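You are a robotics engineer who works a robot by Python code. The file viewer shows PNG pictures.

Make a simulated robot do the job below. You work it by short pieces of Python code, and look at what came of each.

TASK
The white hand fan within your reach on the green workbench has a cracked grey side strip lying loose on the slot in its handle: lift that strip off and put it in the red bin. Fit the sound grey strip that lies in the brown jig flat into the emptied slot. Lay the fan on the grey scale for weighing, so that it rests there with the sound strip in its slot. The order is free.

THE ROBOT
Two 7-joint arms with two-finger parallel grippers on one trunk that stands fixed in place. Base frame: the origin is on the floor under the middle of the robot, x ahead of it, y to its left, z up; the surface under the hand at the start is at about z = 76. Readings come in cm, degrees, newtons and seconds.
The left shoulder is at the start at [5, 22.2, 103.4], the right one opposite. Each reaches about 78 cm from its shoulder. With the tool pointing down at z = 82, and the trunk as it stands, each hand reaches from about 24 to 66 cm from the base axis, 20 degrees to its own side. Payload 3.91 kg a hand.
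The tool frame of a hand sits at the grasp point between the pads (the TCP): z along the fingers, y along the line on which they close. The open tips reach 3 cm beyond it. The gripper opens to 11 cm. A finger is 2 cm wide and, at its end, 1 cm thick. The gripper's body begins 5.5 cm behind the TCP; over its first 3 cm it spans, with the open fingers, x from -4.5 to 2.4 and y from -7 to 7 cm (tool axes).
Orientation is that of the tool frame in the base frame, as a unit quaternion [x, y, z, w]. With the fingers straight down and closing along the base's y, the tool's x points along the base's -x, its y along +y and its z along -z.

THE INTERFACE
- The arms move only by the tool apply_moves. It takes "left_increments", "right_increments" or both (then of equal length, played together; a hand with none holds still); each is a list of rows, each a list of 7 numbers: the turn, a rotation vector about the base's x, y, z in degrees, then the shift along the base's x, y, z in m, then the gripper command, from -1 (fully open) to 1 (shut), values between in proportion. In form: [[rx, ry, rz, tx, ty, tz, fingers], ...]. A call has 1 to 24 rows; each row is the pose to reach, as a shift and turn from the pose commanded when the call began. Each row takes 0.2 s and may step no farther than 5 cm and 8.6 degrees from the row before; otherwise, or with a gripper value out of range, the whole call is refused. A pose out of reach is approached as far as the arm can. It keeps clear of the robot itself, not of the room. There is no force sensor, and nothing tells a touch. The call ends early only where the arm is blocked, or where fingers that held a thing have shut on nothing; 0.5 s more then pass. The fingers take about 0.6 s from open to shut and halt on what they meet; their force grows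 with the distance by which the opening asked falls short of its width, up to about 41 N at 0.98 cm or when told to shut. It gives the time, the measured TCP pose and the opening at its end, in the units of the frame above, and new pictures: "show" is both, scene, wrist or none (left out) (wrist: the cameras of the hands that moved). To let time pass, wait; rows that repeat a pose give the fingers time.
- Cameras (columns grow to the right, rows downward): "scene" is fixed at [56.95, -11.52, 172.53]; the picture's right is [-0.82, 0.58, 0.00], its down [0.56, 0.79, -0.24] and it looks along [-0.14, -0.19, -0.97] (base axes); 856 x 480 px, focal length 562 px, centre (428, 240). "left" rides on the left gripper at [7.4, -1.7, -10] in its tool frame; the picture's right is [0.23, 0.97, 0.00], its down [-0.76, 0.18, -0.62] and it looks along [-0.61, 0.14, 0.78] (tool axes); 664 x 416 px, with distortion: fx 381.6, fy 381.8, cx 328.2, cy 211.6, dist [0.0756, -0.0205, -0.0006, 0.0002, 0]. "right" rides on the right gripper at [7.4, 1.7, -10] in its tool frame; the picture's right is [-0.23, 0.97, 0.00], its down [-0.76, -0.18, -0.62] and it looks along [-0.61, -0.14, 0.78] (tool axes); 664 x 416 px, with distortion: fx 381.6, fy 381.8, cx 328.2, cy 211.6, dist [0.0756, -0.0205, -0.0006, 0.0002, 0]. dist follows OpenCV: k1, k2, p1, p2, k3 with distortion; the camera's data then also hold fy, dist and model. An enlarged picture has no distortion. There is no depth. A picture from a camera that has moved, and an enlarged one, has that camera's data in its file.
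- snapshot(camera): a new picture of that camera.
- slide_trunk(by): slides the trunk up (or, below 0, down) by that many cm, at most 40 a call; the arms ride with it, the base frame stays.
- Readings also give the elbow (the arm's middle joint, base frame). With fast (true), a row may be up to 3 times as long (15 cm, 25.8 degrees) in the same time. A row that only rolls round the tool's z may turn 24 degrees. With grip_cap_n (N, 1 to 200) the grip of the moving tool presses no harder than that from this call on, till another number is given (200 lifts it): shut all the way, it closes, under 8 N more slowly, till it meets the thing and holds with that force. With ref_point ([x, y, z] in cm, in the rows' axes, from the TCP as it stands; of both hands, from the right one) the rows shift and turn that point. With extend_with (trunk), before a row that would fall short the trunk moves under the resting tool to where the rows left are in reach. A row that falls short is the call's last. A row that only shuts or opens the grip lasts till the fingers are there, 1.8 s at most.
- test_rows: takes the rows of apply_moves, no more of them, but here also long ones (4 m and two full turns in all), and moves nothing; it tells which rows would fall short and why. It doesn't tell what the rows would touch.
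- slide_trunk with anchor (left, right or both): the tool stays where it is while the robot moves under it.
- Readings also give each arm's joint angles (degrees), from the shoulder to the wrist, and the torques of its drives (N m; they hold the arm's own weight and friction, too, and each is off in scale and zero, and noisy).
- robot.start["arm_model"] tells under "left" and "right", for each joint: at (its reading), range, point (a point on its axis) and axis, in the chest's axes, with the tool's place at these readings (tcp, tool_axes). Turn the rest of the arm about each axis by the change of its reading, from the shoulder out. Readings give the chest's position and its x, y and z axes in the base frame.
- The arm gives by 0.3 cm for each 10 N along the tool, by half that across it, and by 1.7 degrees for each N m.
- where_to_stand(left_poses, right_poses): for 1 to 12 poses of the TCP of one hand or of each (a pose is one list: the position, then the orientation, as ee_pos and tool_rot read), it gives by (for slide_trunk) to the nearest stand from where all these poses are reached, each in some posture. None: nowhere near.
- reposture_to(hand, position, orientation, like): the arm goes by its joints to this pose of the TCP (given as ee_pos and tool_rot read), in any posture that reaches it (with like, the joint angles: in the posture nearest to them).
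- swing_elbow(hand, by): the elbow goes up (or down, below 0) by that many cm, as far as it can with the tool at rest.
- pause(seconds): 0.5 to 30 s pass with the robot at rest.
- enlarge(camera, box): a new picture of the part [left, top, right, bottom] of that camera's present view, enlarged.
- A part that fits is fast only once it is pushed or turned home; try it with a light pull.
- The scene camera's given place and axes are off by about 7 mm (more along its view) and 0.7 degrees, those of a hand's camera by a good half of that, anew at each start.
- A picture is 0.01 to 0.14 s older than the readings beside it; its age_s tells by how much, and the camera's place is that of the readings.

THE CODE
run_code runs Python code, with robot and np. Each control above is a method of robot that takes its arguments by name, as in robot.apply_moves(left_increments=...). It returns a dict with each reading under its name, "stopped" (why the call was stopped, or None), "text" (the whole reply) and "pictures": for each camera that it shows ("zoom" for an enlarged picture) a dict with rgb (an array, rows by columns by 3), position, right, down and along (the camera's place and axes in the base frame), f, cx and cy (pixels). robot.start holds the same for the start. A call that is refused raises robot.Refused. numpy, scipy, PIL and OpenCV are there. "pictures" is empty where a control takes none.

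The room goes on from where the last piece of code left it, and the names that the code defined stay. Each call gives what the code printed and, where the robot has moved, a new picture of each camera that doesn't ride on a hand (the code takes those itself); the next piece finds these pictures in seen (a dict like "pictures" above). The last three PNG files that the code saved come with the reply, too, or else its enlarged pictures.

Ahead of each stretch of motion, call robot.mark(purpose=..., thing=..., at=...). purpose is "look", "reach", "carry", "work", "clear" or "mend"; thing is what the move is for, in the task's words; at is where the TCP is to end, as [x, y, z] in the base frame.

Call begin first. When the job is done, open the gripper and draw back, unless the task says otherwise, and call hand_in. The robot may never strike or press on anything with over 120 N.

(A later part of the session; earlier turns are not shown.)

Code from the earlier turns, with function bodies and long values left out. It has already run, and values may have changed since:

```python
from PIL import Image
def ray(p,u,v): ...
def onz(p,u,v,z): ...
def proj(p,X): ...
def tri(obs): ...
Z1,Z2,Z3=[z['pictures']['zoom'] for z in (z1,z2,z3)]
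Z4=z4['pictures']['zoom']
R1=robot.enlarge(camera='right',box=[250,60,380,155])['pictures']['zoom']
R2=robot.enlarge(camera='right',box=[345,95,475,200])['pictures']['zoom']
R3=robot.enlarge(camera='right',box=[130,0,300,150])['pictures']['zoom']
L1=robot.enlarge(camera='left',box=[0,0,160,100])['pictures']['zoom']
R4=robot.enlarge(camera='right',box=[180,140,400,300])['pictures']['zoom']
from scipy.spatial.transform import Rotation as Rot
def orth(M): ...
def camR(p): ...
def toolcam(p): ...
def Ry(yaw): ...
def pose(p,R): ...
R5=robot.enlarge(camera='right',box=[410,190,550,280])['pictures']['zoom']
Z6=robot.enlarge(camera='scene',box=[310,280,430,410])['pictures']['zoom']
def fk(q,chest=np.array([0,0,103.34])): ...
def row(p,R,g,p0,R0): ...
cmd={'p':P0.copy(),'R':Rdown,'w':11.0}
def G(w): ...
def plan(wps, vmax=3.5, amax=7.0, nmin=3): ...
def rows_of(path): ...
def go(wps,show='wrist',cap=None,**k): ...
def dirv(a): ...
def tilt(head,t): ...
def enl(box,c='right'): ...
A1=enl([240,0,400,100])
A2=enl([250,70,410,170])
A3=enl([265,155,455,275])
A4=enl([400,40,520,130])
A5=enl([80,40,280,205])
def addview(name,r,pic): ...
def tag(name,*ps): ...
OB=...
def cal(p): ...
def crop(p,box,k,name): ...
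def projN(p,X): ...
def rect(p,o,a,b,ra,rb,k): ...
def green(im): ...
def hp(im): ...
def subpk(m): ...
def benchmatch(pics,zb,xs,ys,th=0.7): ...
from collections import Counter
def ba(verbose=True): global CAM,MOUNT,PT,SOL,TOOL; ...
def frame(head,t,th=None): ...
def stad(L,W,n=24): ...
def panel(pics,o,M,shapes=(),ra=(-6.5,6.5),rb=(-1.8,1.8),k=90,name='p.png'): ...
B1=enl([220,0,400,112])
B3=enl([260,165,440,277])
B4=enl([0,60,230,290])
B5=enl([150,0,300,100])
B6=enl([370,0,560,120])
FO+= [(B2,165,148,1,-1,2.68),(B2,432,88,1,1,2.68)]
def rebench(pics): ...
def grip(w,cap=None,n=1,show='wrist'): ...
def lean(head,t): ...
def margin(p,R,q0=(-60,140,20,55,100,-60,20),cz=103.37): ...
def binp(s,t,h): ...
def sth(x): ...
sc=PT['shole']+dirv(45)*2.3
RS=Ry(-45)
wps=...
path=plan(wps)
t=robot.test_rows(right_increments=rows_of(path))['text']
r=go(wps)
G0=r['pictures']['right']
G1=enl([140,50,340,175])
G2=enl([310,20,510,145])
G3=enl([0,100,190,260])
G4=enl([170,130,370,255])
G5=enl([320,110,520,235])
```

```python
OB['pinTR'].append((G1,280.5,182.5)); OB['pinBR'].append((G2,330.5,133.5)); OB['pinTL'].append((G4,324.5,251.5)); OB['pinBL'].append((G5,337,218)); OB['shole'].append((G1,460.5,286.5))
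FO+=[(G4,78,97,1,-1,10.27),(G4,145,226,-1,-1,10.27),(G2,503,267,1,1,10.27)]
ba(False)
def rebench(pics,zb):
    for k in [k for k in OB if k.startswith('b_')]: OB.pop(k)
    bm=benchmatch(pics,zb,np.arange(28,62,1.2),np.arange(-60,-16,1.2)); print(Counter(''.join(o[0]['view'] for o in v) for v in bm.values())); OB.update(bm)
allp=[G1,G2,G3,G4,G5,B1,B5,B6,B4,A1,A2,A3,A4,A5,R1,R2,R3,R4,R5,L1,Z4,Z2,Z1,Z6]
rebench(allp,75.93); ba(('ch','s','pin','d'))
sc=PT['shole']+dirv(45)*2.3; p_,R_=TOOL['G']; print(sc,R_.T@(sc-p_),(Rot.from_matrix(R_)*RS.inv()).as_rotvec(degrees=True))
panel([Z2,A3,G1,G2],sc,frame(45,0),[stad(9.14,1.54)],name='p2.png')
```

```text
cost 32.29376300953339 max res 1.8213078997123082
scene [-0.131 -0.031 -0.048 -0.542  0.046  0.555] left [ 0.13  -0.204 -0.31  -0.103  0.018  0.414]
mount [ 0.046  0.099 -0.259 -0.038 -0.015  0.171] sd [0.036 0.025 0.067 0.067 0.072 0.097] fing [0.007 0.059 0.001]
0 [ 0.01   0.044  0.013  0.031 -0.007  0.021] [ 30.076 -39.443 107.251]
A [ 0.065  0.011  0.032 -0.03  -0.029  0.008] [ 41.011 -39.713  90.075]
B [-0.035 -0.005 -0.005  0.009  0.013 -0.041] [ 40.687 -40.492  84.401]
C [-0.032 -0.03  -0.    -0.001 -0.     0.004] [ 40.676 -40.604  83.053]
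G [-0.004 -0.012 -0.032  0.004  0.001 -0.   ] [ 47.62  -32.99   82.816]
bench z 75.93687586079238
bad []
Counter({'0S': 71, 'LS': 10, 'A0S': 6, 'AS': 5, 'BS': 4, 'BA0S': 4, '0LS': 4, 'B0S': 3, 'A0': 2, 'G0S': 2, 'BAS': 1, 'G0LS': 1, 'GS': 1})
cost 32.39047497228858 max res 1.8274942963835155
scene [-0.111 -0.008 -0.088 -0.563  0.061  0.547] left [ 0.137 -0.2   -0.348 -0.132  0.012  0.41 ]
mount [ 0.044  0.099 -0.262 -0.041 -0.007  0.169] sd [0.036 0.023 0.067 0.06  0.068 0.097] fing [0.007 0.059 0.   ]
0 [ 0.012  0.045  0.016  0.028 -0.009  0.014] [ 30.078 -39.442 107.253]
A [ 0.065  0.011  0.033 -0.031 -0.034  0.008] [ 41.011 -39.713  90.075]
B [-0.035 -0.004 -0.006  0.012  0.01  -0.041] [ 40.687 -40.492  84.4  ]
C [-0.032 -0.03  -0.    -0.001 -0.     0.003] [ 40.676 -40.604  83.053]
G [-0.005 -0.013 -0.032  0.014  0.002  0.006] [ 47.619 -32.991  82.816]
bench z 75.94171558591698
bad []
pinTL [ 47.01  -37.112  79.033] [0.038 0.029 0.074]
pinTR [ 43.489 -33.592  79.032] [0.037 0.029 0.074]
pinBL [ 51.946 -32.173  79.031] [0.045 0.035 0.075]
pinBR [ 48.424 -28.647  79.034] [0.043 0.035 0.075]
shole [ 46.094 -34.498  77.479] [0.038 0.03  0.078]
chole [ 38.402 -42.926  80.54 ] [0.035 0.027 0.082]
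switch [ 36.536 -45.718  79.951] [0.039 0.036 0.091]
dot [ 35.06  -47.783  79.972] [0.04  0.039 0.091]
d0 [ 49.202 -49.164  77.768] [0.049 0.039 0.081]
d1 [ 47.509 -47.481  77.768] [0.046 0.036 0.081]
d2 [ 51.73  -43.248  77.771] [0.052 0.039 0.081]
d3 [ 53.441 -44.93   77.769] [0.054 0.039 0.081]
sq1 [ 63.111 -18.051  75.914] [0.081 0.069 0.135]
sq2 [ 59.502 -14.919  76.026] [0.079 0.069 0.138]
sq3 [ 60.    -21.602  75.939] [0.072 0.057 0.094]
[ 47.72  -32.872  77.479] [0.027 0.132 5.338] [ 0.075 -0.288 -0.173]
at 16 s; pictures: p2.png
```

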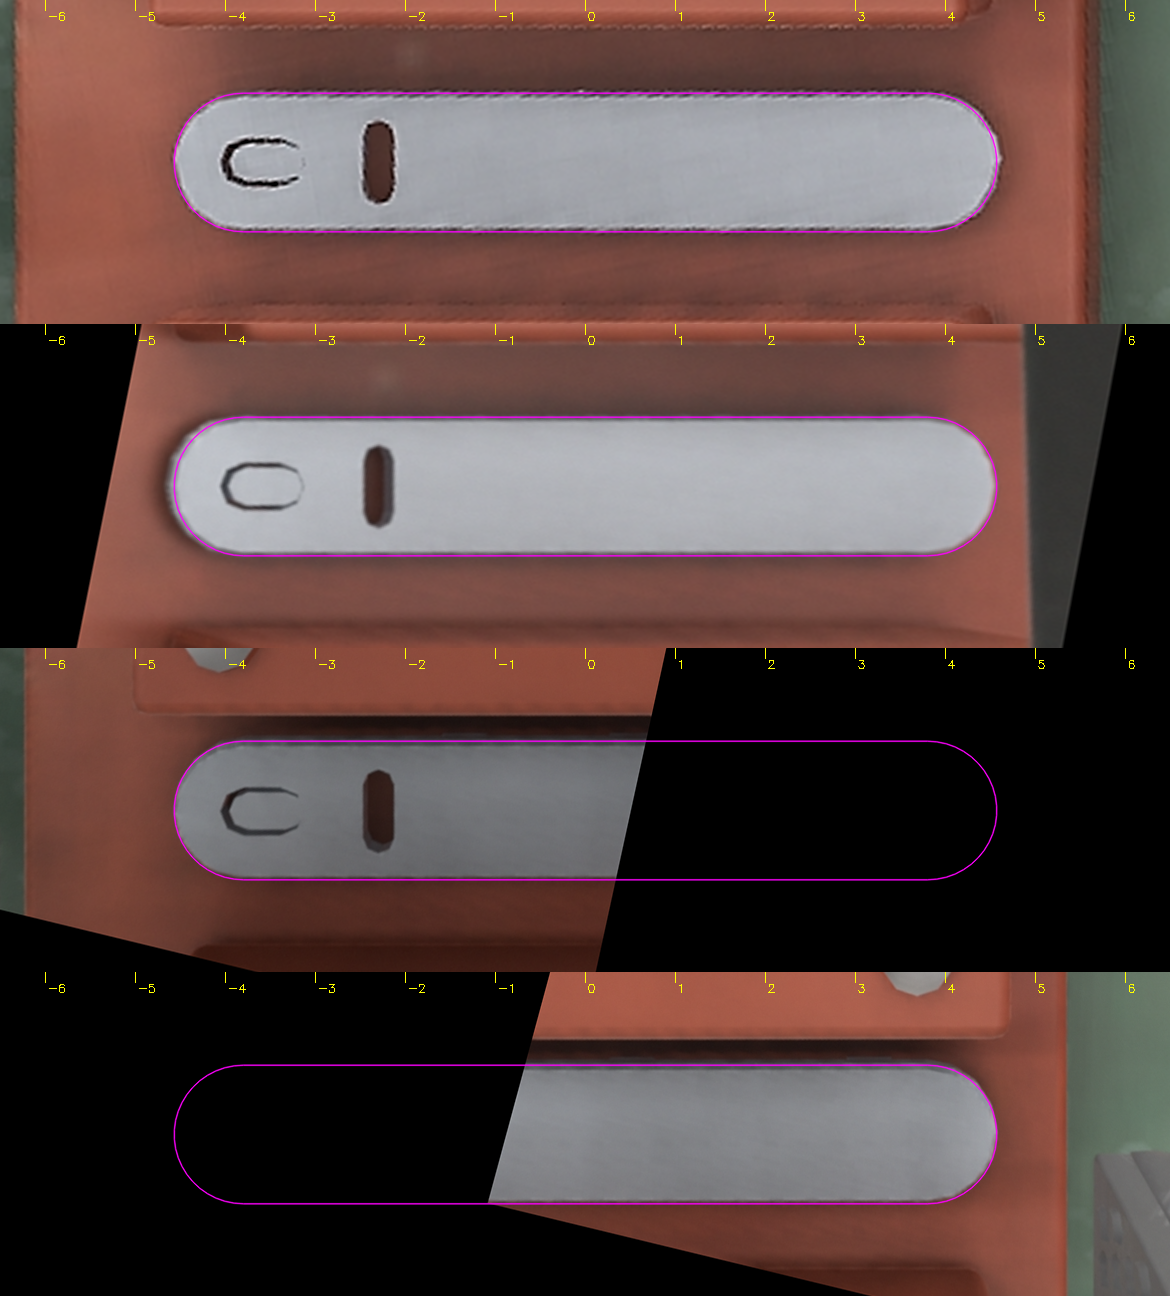

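```python
G6=enl([330,75,440,140]); tag('G',G6)
r=go([(cmd['p']+RS.apply([0.02,0.12,2.55]),RS,9.85)],vmax=1.2); rH=r
H0=r['pictures']['right']; H1=enl([150,90,330,202]); H2=enl([330,55,510,167]); H3=enl([170,150,370,275]); H4=enl([320,140,520,265])
addview('H',r,H0); tag('H',H0,H1,H2,H3,H4)
for n in ('G6','H1','H2'): Image.fromarray(globals()[n]['rgb']).save(n+'.png')
```

```text
rows 5 stopped None t 17.2 cmd [ 47.791 -32.773  80.412] read [47.72, -32.86, 80.32] rot err [ 0.018 -0.256 -0.178] w 9.95
 q [-50.1, 130.2, 44.5, 89.2, 115.0, -78.3, 72.0] tau [8.13, 3.68, 7.21, -1.69, 0.12, 0.0, 0.01] chest [-0.08, -0.1, 92.38] elbow [21.5, -44.19, 104.25]
H read [47.72, -32.86, 80.32] fk [ 47.743 -32.87   80.427] cam [ 47.799 -32.856  80.478]
at 17 s; pictures: scene, G6.png, H1.png, H2.png
```

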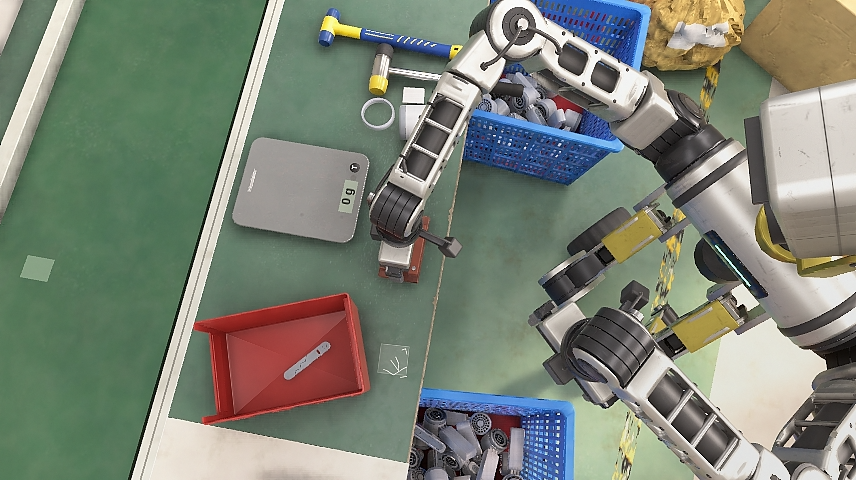

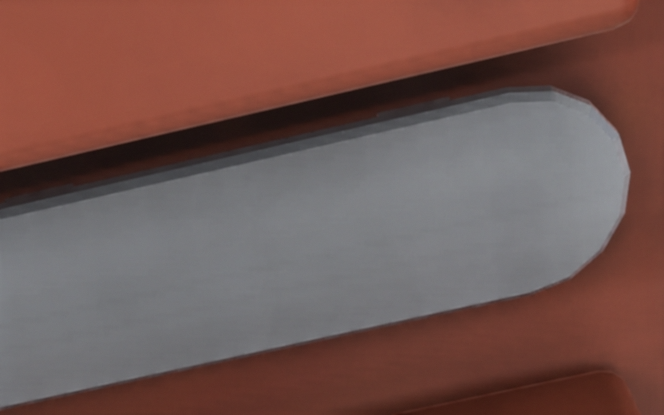

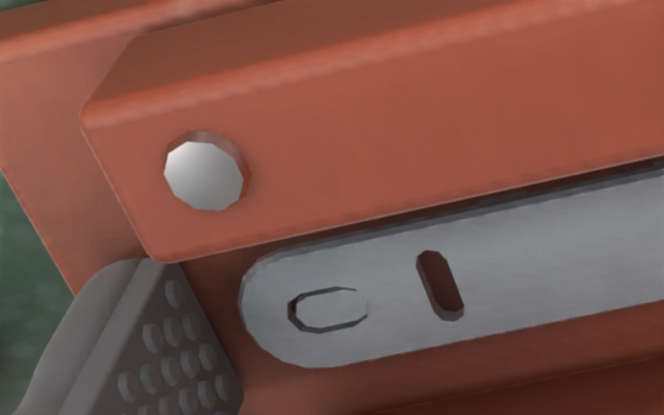

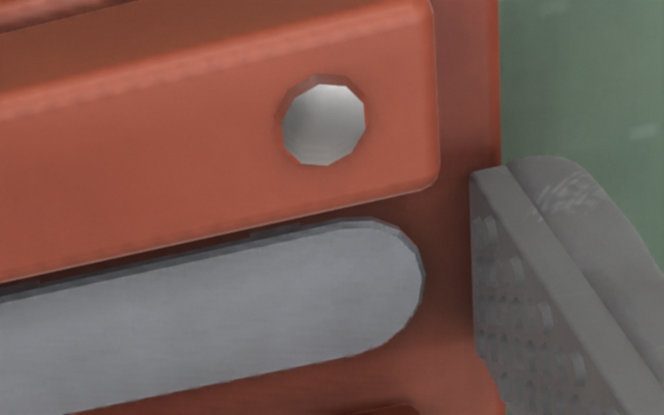

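```python
OB['pinTR'].append((H1,204,176)); OB['pinBR'].append((H2,324,125)); OB['shole'].append((H1,440.5,286))
FO+=[(H2,470,173,1,1,9.92)]
ba(False); allp=[H3,H4]+allp; rebench(allp,75.94); ba(('sh',))
sc=PT['shole']+dirv(45)*2.3; p_,R_=TOOL['H']
for a in (-4.57,0,4.57): print(R_.T@(sc+dirv(45)*a-p_))
im=(np.clip(H1['rgb']/255.*2.5,0,1)**0.7*255).astype('u1'); Image.fromarray(im[130:330,300:664]).resize((1092,600),Image.BICUBIC).save('c1.png')
for n in ('H3','H4'): Image.fromarray(globals()[n]['rgb']).save(n+'.png')
```

```text
cost 32.99295262769916 max res 1.8309143163452928
scene [-0.105 -0.022 -0.104 -0.561  0.061  0.54 ] left [ 0.149 -0.205 -0.354 -0.136  0.012  0.403]
mount [ 0.041  0.097 -0.253 -0.04  -0.012  0.174] sd [0.034 0.022 0.065 0.06  0.068 0.092] fing [ 0.006  0.059 -0.   ]
0 [ 0.015  0.047  0.017  0.029 -0.01   0.013] [ 30.081 -39.44  107.254]
A [ 0.066  0.01   0.039 -0.031 -0.035  0.007] [ 41.012 -39.714  90.081]
B [-0.033 -0.005  0.001  0.011  0.009 -0.042] [ 40.69  -40.492  84.407]
C [-0.029 -0.029  0.005 -0.001 -0.001  0.003] [ 40.679 -40.604  83.059]
G [-0.001 -0.012 -0.021  0.017  0.002  0.003] [ 47.623 -32.99   82.827]
H [-0.014 -0.002 -0.029 -0.     0.002  0.005] [ 47.727 -32.865  80.358]
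bench z 75.94828857640867
bad []
Counter({'0S': 71, 'LS': 10, 'A0S': 6, 'AS': 5, 'BS': 4, 'BA0S': 4, '0LS': 4, 'B0S': 3, 'A0': 2, 'G0S': 2, 'BAS': 1, 'G0LS': 1, 'GS': 1})
cost 33.33057956543108 max res 1.833509096449433
scene [-0.149 -0.014 -0.1   -0.565  0.034  0.542] left [ 0.151 -0.207 -0.351 -0.136  0.017  0.405]
mount [ 0.039  0.098 -0.253 -0.035 -0.01   0.177] sd [0.034 0.022 0.065 0.06  0.068 0.092] fing [ 0.006  0.058 -0.   ]
0 [ 0.015  0.048  0.017  0.03  -0.012  0.015] [ 30.081 -39.438 107.254]
A [ 0.066  0.01   0.039 -0.032 -0.036  0.008] [ 41.012 -39.713  90.081]
B [-0.033 -0.005  0.     0.01   0.008 -0.041] [ 40.69  -40.492  84.407]
C [-0.028 -0.03   0.005 -0.001 -0.001  0.003] [ 40.68  -40.604  83.059]
G [-0.001 -0.012 -0.021  0.02   0.003  0.001] [ 47.623 -32.99   82.827]
H [-0.014 -0.002 -0.029 -0.     0.002  0.005] [ 47.727 -32.865  80.357]
bench z 75.94553720072976
bad []
shole [ 46.1   -34.502  77.485] [0.032 0.027 0.071]
[-0.01  -4.589  2.854]
[ 0.003 -0.019  2.872]
[0.016 4.551 2.89 ]
at 17 s; pictures: c1.png, H3.png, H4.png
```

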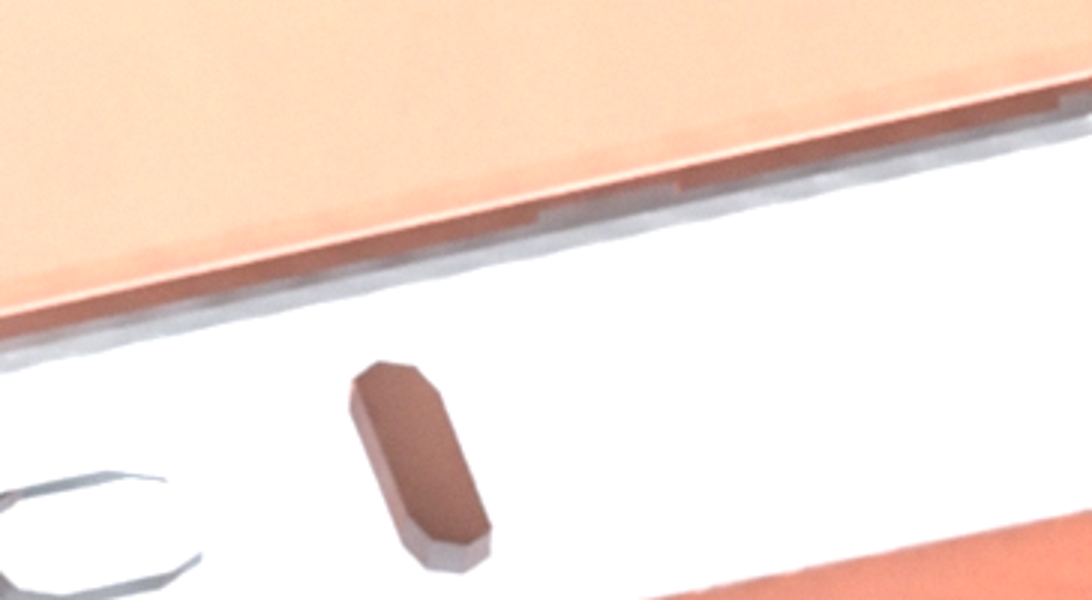

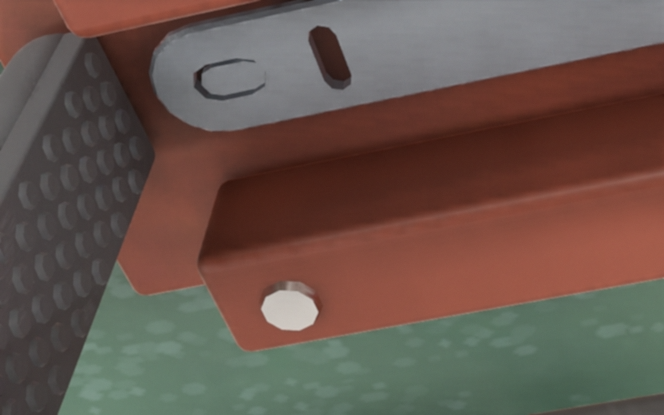

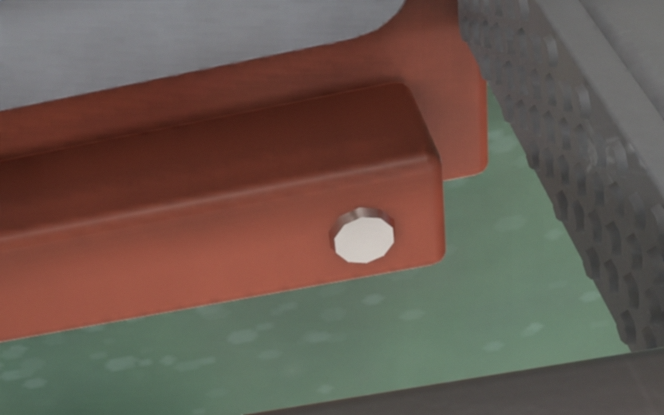

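```python
Ms=frame(45,0)
for dz in (0.15,0.25,0.35,0.45):
    print(dz,[round(float((onz(cal(p),u,v,sc[2]-dz)-sc)@Ms[:,1]),3) for p,u,v in [(B3,318,390),(B3,296,305),(H3,400,147),(H4,300,103),(G4,450,102),(G5,250,107)]])
im=(np.clip(H4['rgb']/255.*2.0,0,1)**0.8*255).astype('u1'); Image.fromarray(im).save('c1.png')
panel([Z2,B3,A3,G4,H3],sc-[0,0,0.35],Ms,[],ra=(-7,0),rb=(0,4.2),k=70,name='p2.png')
```

```text
0.15 [-1.593, -1.587, -1.578, -1.586, -1.557, -1.565]
0.25 [-1.611, -1.604, -1.646, -1.655, -1.614, -1.623]
0.35 [-1.628, -1.621, -1.714, -1.723, -1.672, -1.68]
0.45 [-1.645, -1.638, -1.783, -1.791, -1.729, -1.737]
at 17 s; pictures: c1.png, p2.png
```

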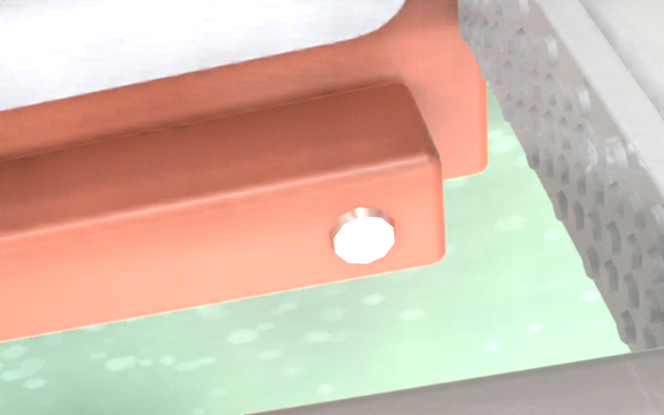

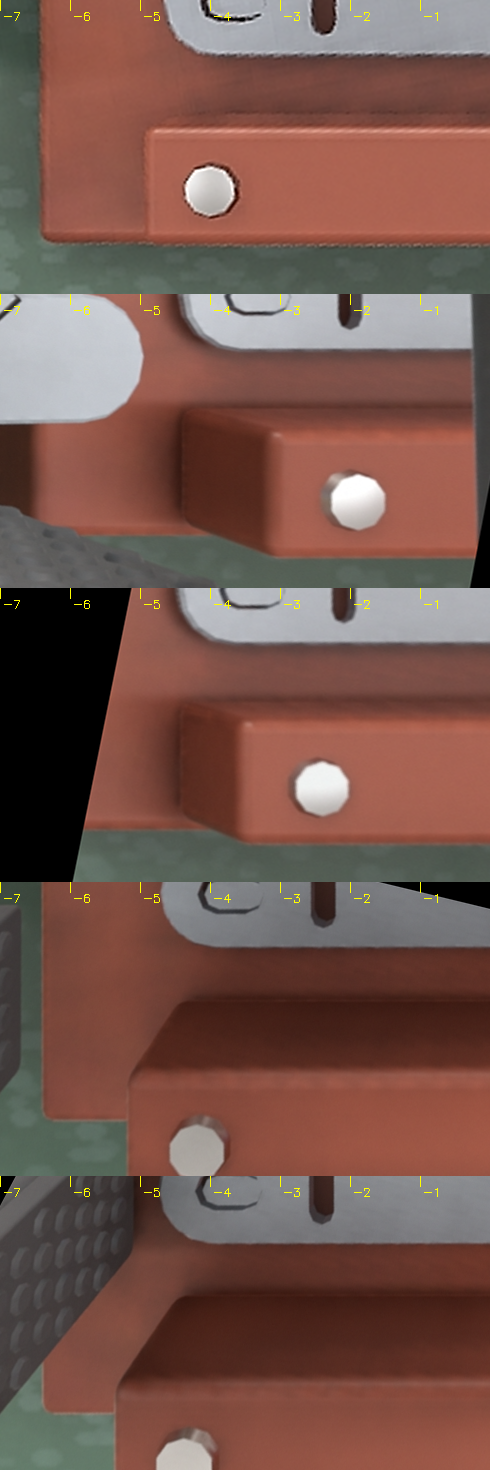

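```python
pn=cmd['p']+[0,0,-0.08]
r=robot.apply_moves(right_increments=rows_of([(pn,RS,9.85),(pn,RS,0)]),grip_cap_n=10,show='wrist'); cmd['p']=pn; cmd['w']=0; rI=r
print(r['stopped'],r['right_ee_pos'],r['right_grip_width'],r['right_joint torques'])
I0=r['pictures']['right']; I1=enl([150,90,330,202]); I2=enl([330,55,510,167])
addview('I',r,I0); tag('I',I0,I1,I2)
for n in ('I1','I2'): Image.fromarray(globals()[n]['rgb']).save(n+'.png')
```

```text
None [47.74, -32.86, 80.27] 8.92 [8.9, 2.99, 6.86, -1.82, 0.04, 0.02, 0.02]
I read [47.74, -32.86, 80.27] fk [ 47.73  -32.861  80.321] cam [ 47.709 -32.861  80.409]
at 18 s; pictures: scene, I1.png, I2.png
```

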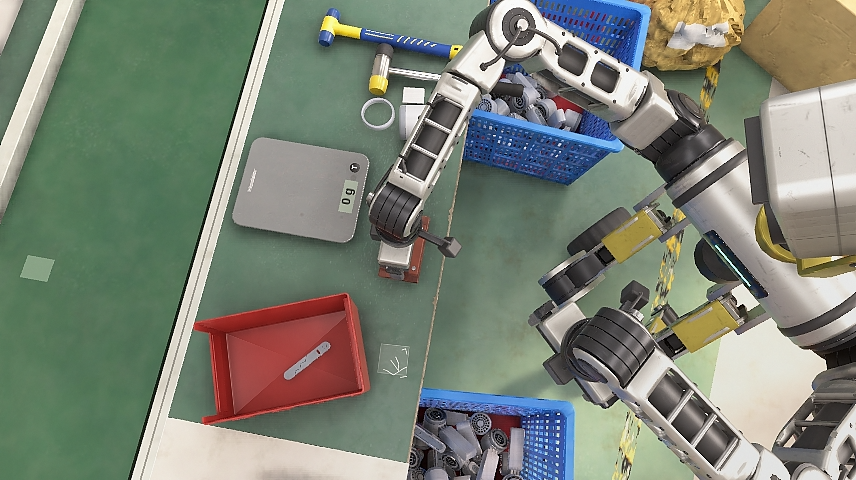

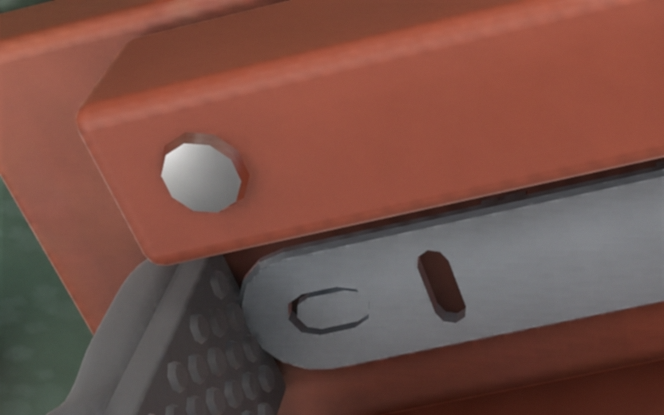

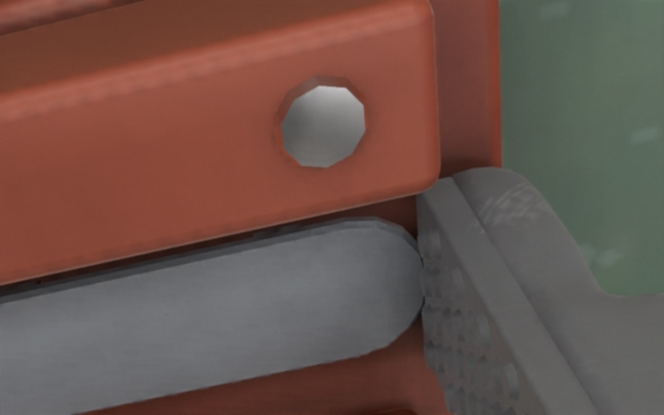

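```python
def onplane(p,u,v,o,n):
    a,d=ray(cal(p) if 'view' in p else p,u,v); return a+d*((o-a)@n)/(d@n)
cp=np.array([PT[k] for k in ['chole','c1','c2','c3','c4','c5']]); A_=np.c_[np.ones(6),(cp-cp.mean(0))@dirv(54.5)]
co=np.linalg.lstsq(A_,cp[:,2],rcond=None)[0]; print('slope',np.degrees(np.arctan(co[1])))
Mh=frame(54.5,4.7); o=cp.mean(0)-Mh[:,2]*0.25
e1=onplane(Z4,426.2,61.2,o,Mh[:,2]); e2=onplane(Z4,425,371.3,o,Mh[:,2]); slot=(e1+e2)/2; print(e1,e2,slot,np.linalg.norm(e2-e1),np.degrees(np.arctan2(*(e2-e1)[1::-1])))
panel([Z4,R1,A2,G3],slot,Mh,[stad(9.3,1.65)],name='p1.png')
```

```text
slope -4.72883186764975
[ 35.946 -46.465  80.62 ] [ 41.265 -38.817  79.854] [ 38.605 -42.641  80.237] 9.347534733882814 55.17973359442344
at 18 s; pictures: p1.png
```

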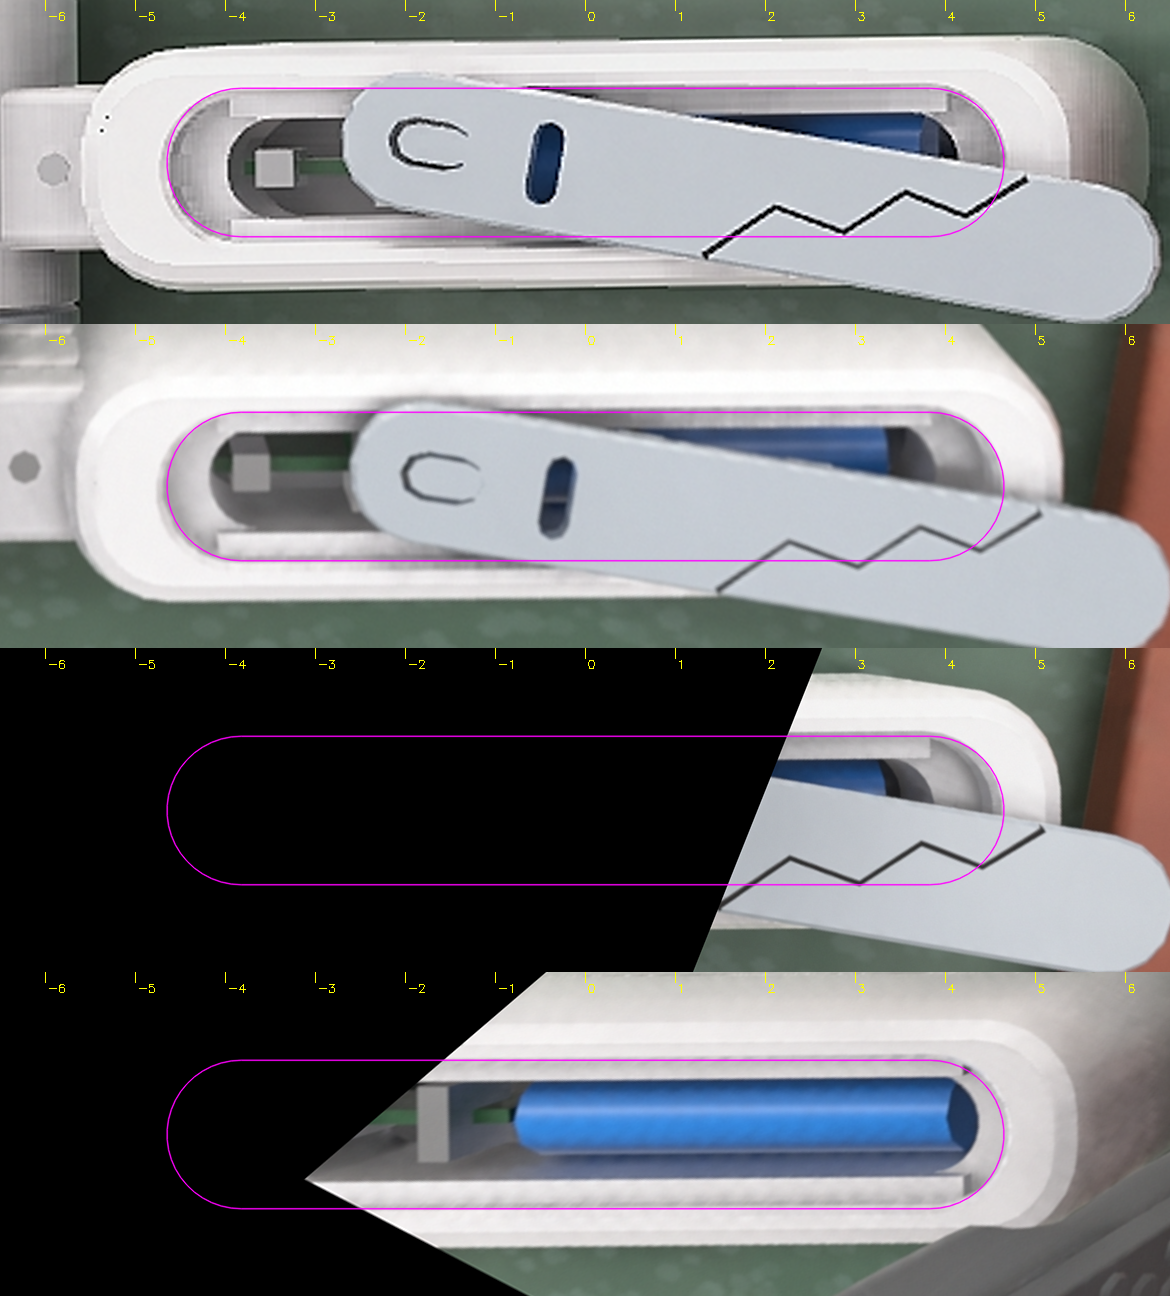

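```python
Mh=frame(55,4.7); RH=tilt(55,4.7)*Ry(-35); nH=Mh[:,2]
wps=[(cmd['p']+[0,0,3.5],RS,0),([45.2,-35.3,86.8],tilt(55,1.5)*Ry(-42),0),(slot+nH*6.2+[0.07,0.09,0.05],RH,0)]
t=robot.test_rows(right_increments=rows_of(plan(wps,vmax=2.5)))['text']; print(t)
robot.mark(purpose='carry',thing='sound grey strip',at=[float(x) for x in slot+nH*3])
r=go(wps,vmax=2.5); rJ=r
J0=r['pictures']['right']; J1=enl([180,85,360,197]); J2=enl([310,55,490,167]); J3=enl([150,90,330,202]); J4=enl([330,55,510,167]); J5=enl([180,170,380,295]); J6=enl([100,0,300,125]); J7=enl([0,40,260,260]); J8=enl([430,0,664,150])
addview('J',r,J0); tag('J',J0,J1,J2,J3,J4,J5,J6,J7,J8)
for n in ('J0','J1','J2'): Image.fromarray(globals()[n]['rgb']).save(n+'.png')
```

```text
every row is in reach
rows 10 stopped None t 20.7 cmd [ 38.967 -42.134  86.467] read [38.83, -42.09, 86.38] rot err [-0.183  0.14   0.052] w 8.93
 q [-29.2, 112.1, 38.7, 97.5, 107.4, -98.7, 55.5] tau [5.48, 7.54, 7.34, -1.73, 0.05, -0.02, -0.03] chest [-0.08, -0.1, 92.38] elbow [12.34, -49.13, 102.32]
J read [38.83, -42.09, 86.38] fk [ 38.888 -42.192  86.488] cam [ 38.952 -42.106  86.503]
at 21 s; pictures: scene, J0.png, J1.png, J2.png
```

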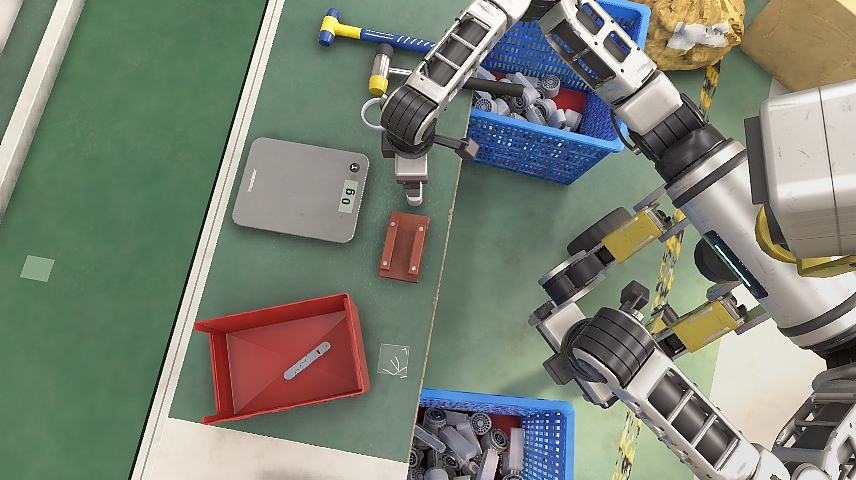

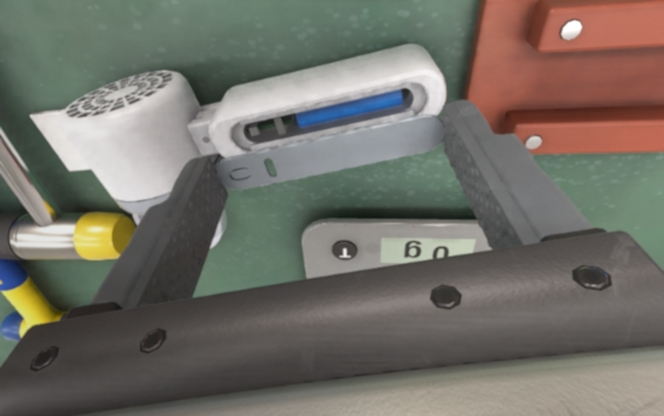

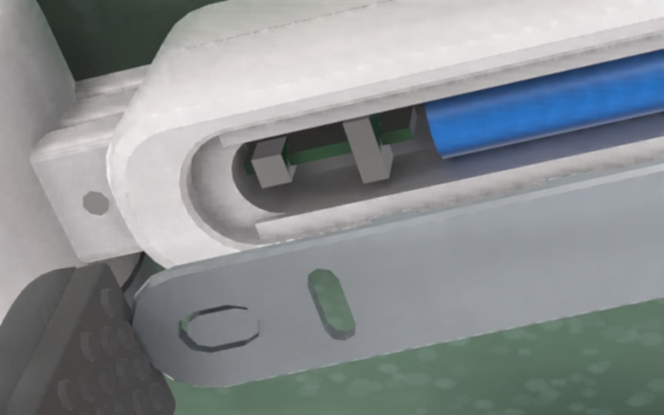

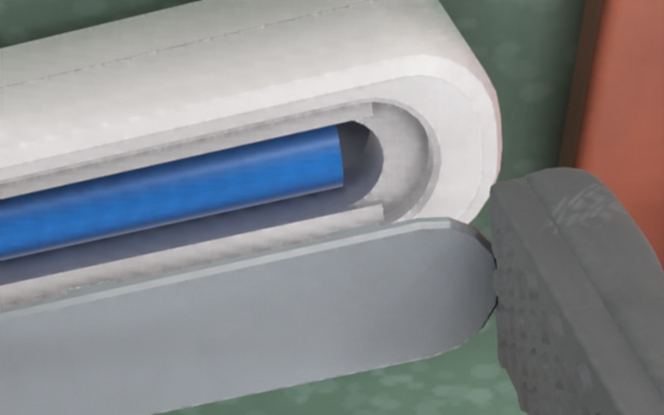

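```python
J9=enl([195,110,305,190]); J10=enl([350,70,460,160]); J11=enl([480,0,664,160]); J12=enl([300,200,500,290]); tag('J',J9,J10,J11,J12)
def stretch(im,lo=110,hi=245): return (np.clip((im.astype(float)-lo)/(hi-lo),0,1)*255).astype('u1')
Image.fromarray(stretch(J9['rgb'],60)).resize((1328,830),Image.BICUBIC).save('c1.png'); Image.fromarray(stretch(J10['rgb'],60)).resize((1328,830),Image.BICUBIC).save('c2.png')
Image.fromarray(np.vstack([J11['rgb'],J12['rgb']])).save('c3.png')
```

```text
at 21 s; pictures: c1.png, c2.png, c3.png
```

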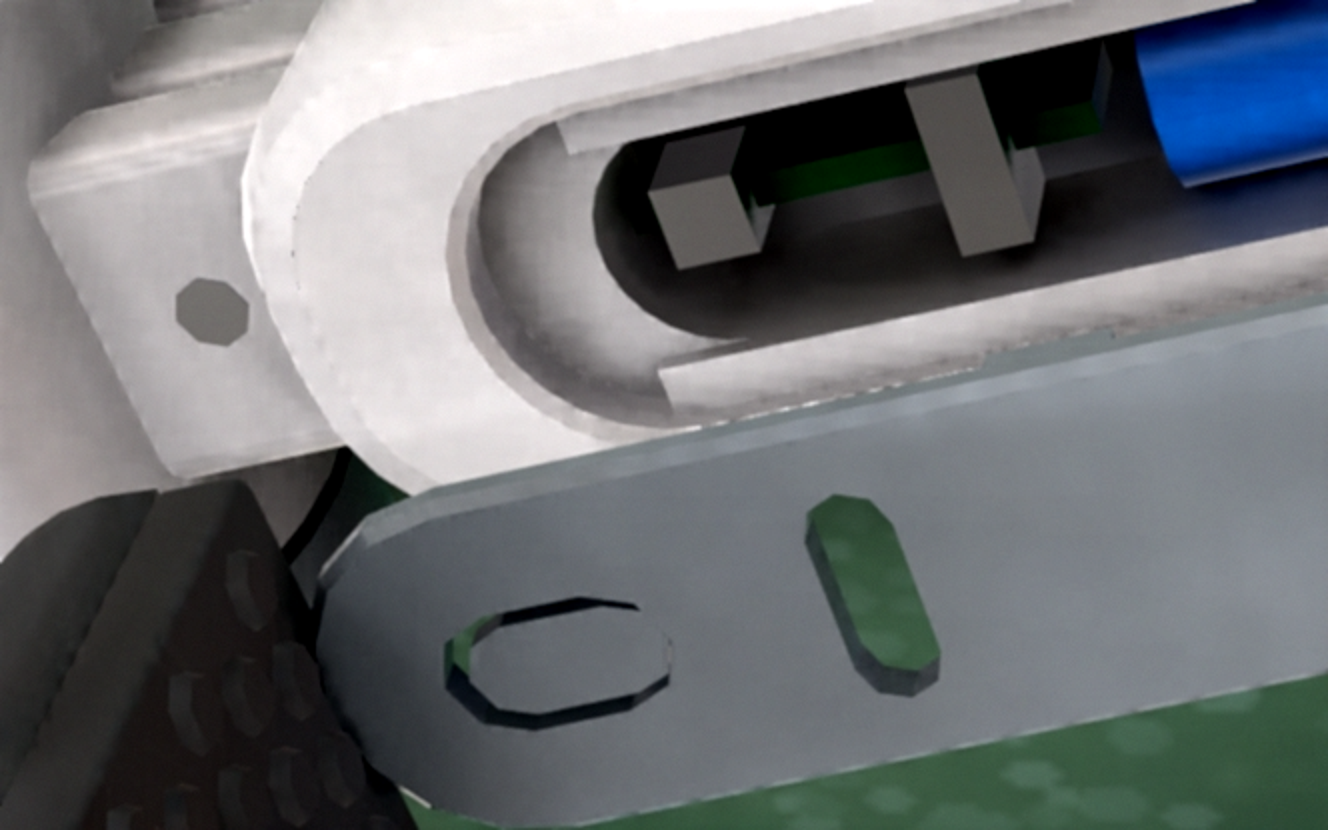

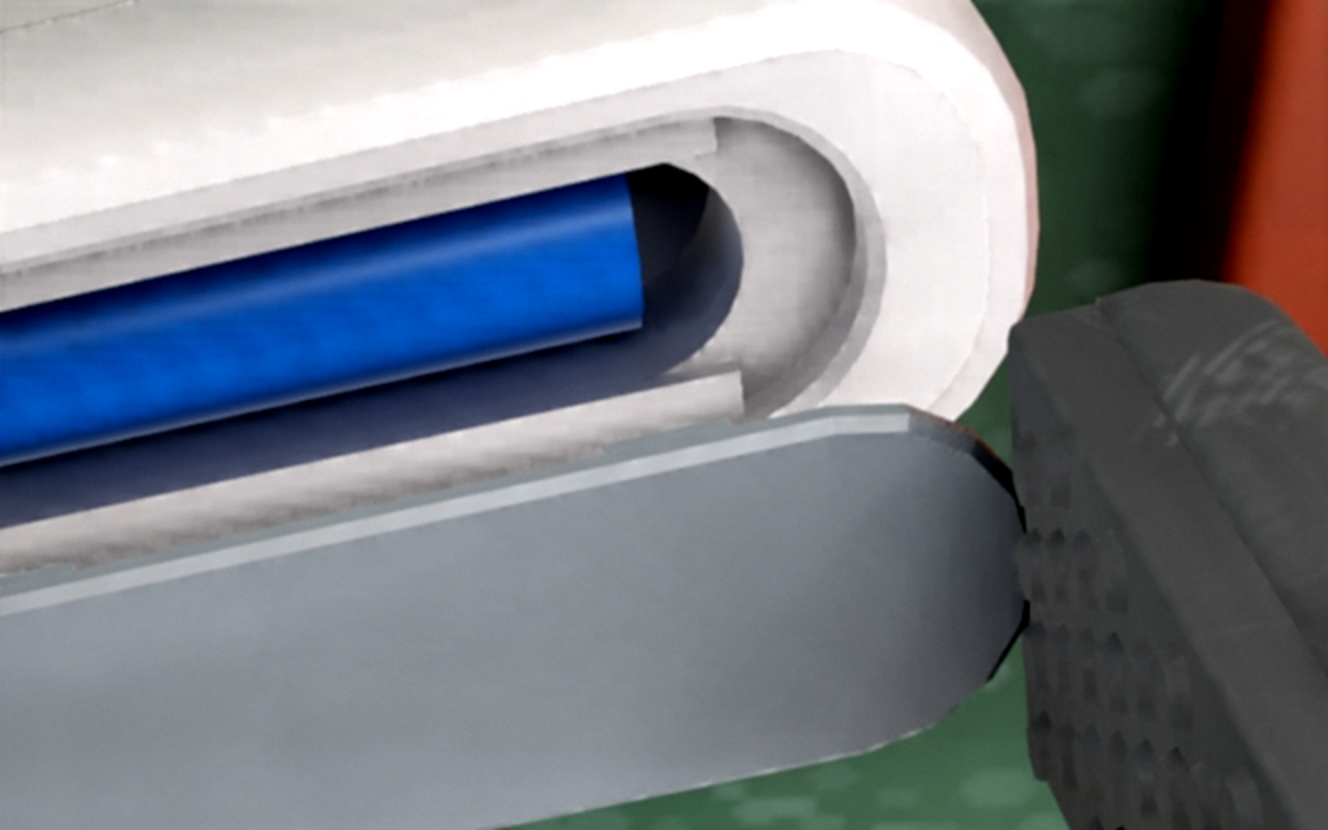

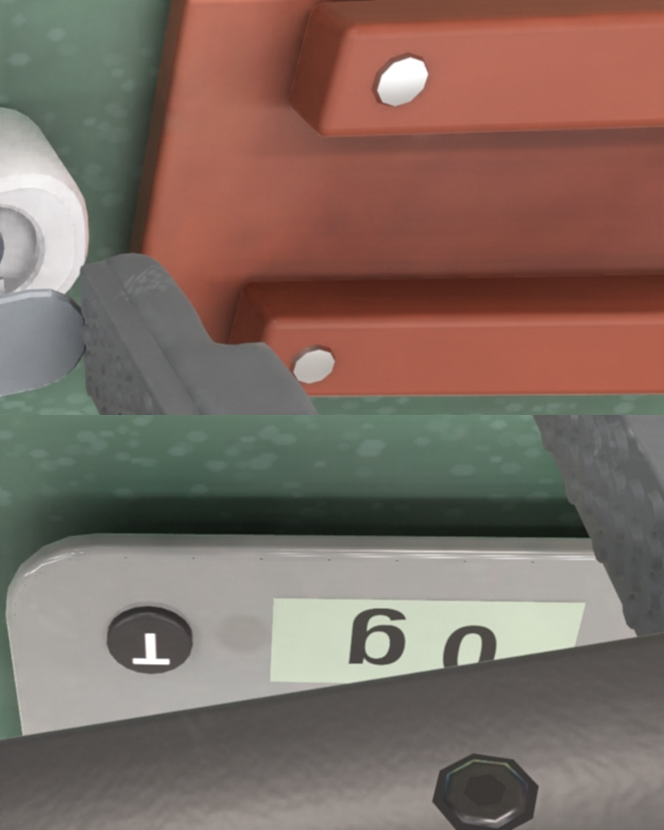

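```python
OB['pinTR']+=[(I1,201.5,177.5),(J11,402.5,81)]; OB['pinBR'].append((I2,324,126.5)); OB['pinTL'].append((J11,314.5,366))
OB['d1'].append((J12,274,598.5-415)); OB['d2'].append((J12,585,603-415)); OB['d0'].append((J12,270.5,681-415))
OB['dot'].append((J9,106.3,156)); OB['switch'].append((J9,352.3,111.3))
OB['lA']=[(J9,285,77.5),(Z4,445,84.8)]; OB['lB']=[(J9,331.5,189),(Z4,406,84.8)]
OB['lC']=[(J10,358,76),(Z4,443.5,349.5),(A2,404,119),(G3,290,211)]; OB['lD']=[(J10,371,188),(G3,341,264)]
ba(False); allp=[J6,J5,J7,J12,J11]+allp; rebench(allp,75.95); ba(('l','sw','dot'))
Lg=np.array([PT[k] for k in ('lA','lB','lC','lD')]); print((Lg-slot)@Mh)
d=(Lg[2]+Lg[3]-Lg[0]-Lg[1]); print('head',np.degrees(np.arctan2(d[1],d[0])),'slope',np.degrees(np.arcsin(d[2]/np.linalg.norm(d))))
def st(p,lo=100):
    q=dict(p); q['rgb']=stretch(p['rgb'],lo,255); return q
panel([st(Z4),st(J1),st(J2)],slot,Mh,[stad(9.3,1.65)],ra=(-5.5,5.5),rb=(-1.4,1.4),k=130,name='p1.png')
def tc(p):
    q=dict(p); q.pop('view',None); q['position']=MOUNT[0]; q['right'],q['down'],q['along']=MOUNT[1].T; return q
Mt=np.array([[0,1,0],[1,0,0],[0,0,-1.]]).T
p_,R_=TOOL['I']; print('strip in tool at I',R_.T@(PT['shole']+dirv(45)*2.3-p_))
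panel([tc(I1),tc(J3),tc(I2),tc(J4)],np.array([0,0,2.83]),Mt,[stad(9.14,1.54)],ra=(-5.5,5.5),rb=(-1.1,1.1),k=130,name='p2.png')
```

```text
cost 37.86258230945076 max res 1.8415430808206117
scene [-0.144  0.027 -0.154 -0.595  0.036  0.535] left [ 0.159 -0.214 -0.382 -0.141  0.011  0.401]
mount [ 0.031  0.104 -0.243 -0.014  0.001  0.19 ] sd [0.032 0.021 0.062 0.055 0.061 0.09 ] fing [0.005 0.056 0.   ]
0 [ 0.015  0.06   0.016  0.037 -0.021  0.018] [ 30.08  -39.426 107.253]
A [ 0.065  0.013  0.04  -0.028 -0.031  0.014] [ 41.012 -39.71   90.083]
B [-0.034 -0.003  0.003  0.014  0.006 -0.041] [ 40.688 -40.491  84.41 ]
C [-0.029 -0.029  0.007 -0.    -0.001  0.004] [ 40.679 -40.603  83.061]
G [-0.005 -0.002 -0.009  0.016  0.017  0.017] [ 47.62  -32.981  82.839]
H [-0.02   0.006 -0.022 -0.    -0.     0.001] [ 47.721 -32.857  80.364]
I [ 0.007  0.    -0.004  0.    -0.001 -0.002] [ 47.738 -32.86   80.307]
J [ 0.005 -0.033 -0.018 -0.     0.006 -0.024] [ 38.876 -42.167  86.424]
bench z 75.93962849529174
bad []
Counter({'0S': 57, 'J0S': 15, 'LS': 10, 'A0S': 6, 'JS': 6, 'J0': 5, 'AS': 5, 'BS': 4, 'BA0S': 4, '0LS': 4, 'B0S': 3, 'BAS': 1, 'A0': 1, 'G0S': 1, 'G0LS': 1, 'GS': 1})
cost 38.723809542239614 max res 1.9753198422109148
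scene [-0.109  0.043 -0.168 -0.606  0.055  0.525] left [ 0.154 -0.221 -0.39  -0.132 -0.01   0.392]
mount [ 0.034  0.103 -0.244 -0.019 -0.009  0.188] sd [0.031 0.02  0.062 0.05  0.056 0.089] fing [0.005 0.056 0.   ]
0 [ 0.013  0.061  0.015  0.033 -0.017  0.011] [ 30.078 -39.426 107.253]
A [ 0.066  0.013  0.04  -0.032 -0.027  0.011] [ 41.012 -39.71   90.082]
B [-0.035 -0.004  0.005  0.014  0.008 -0.04 ] [ 40.687 -40.491  84.411]
C [-0.03  -0.028  0.007 -0.    -0.001  0.004] [ 40.678 -40.603  83.061]
G [-0.004 -0.002 -0.007  0.009  0.015  0.016] [ 47.62  -32.98   82.841]
H [-0.019  0.006 -0.021 -0.    -0.     0.001] [ 47.722 -32.857  80.366]
I [ 0.008  0.    -0.002  0.001 -0.001 -0.002] [ 47.739 -32.86   80.309]
J [ 0.006 -0.035 -0.024  0.002 -0.001 -0.012] [ 38.877 -42.168  86.418]
bench z 75.94522337613664
bad []
switch [ 36.548 -45.712  79.922] [0.03  0.035 0.074]
dot [ 35.073 -47.776  79.963] [0.032 0.036 0.071]
lA [ 35.851 -45.638  80.294] [0.03  0.047 0.09 ]
lB [ 36.81  -46.262  80.364] [0.031 0.045 0.084]
lC [ 40.42  -39.145  79.583] [0.026 0.023 0.065]
lD [ 41.385 -39.808  79.587] [0.027 0.024 0.067]
[[-4.026  0.537 -0.274]
 [-3.993 -0.606 -0.202]
 [ 3.945  0.518 -0.332]
 [ 3.954 -0.653 -0.327]]
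head 54.76721103392924 slope -5.361030761087054
strip in tool at I [-0.003 -0.028  2.828]
at 21 s; pictures: p1.png, p2.png
```

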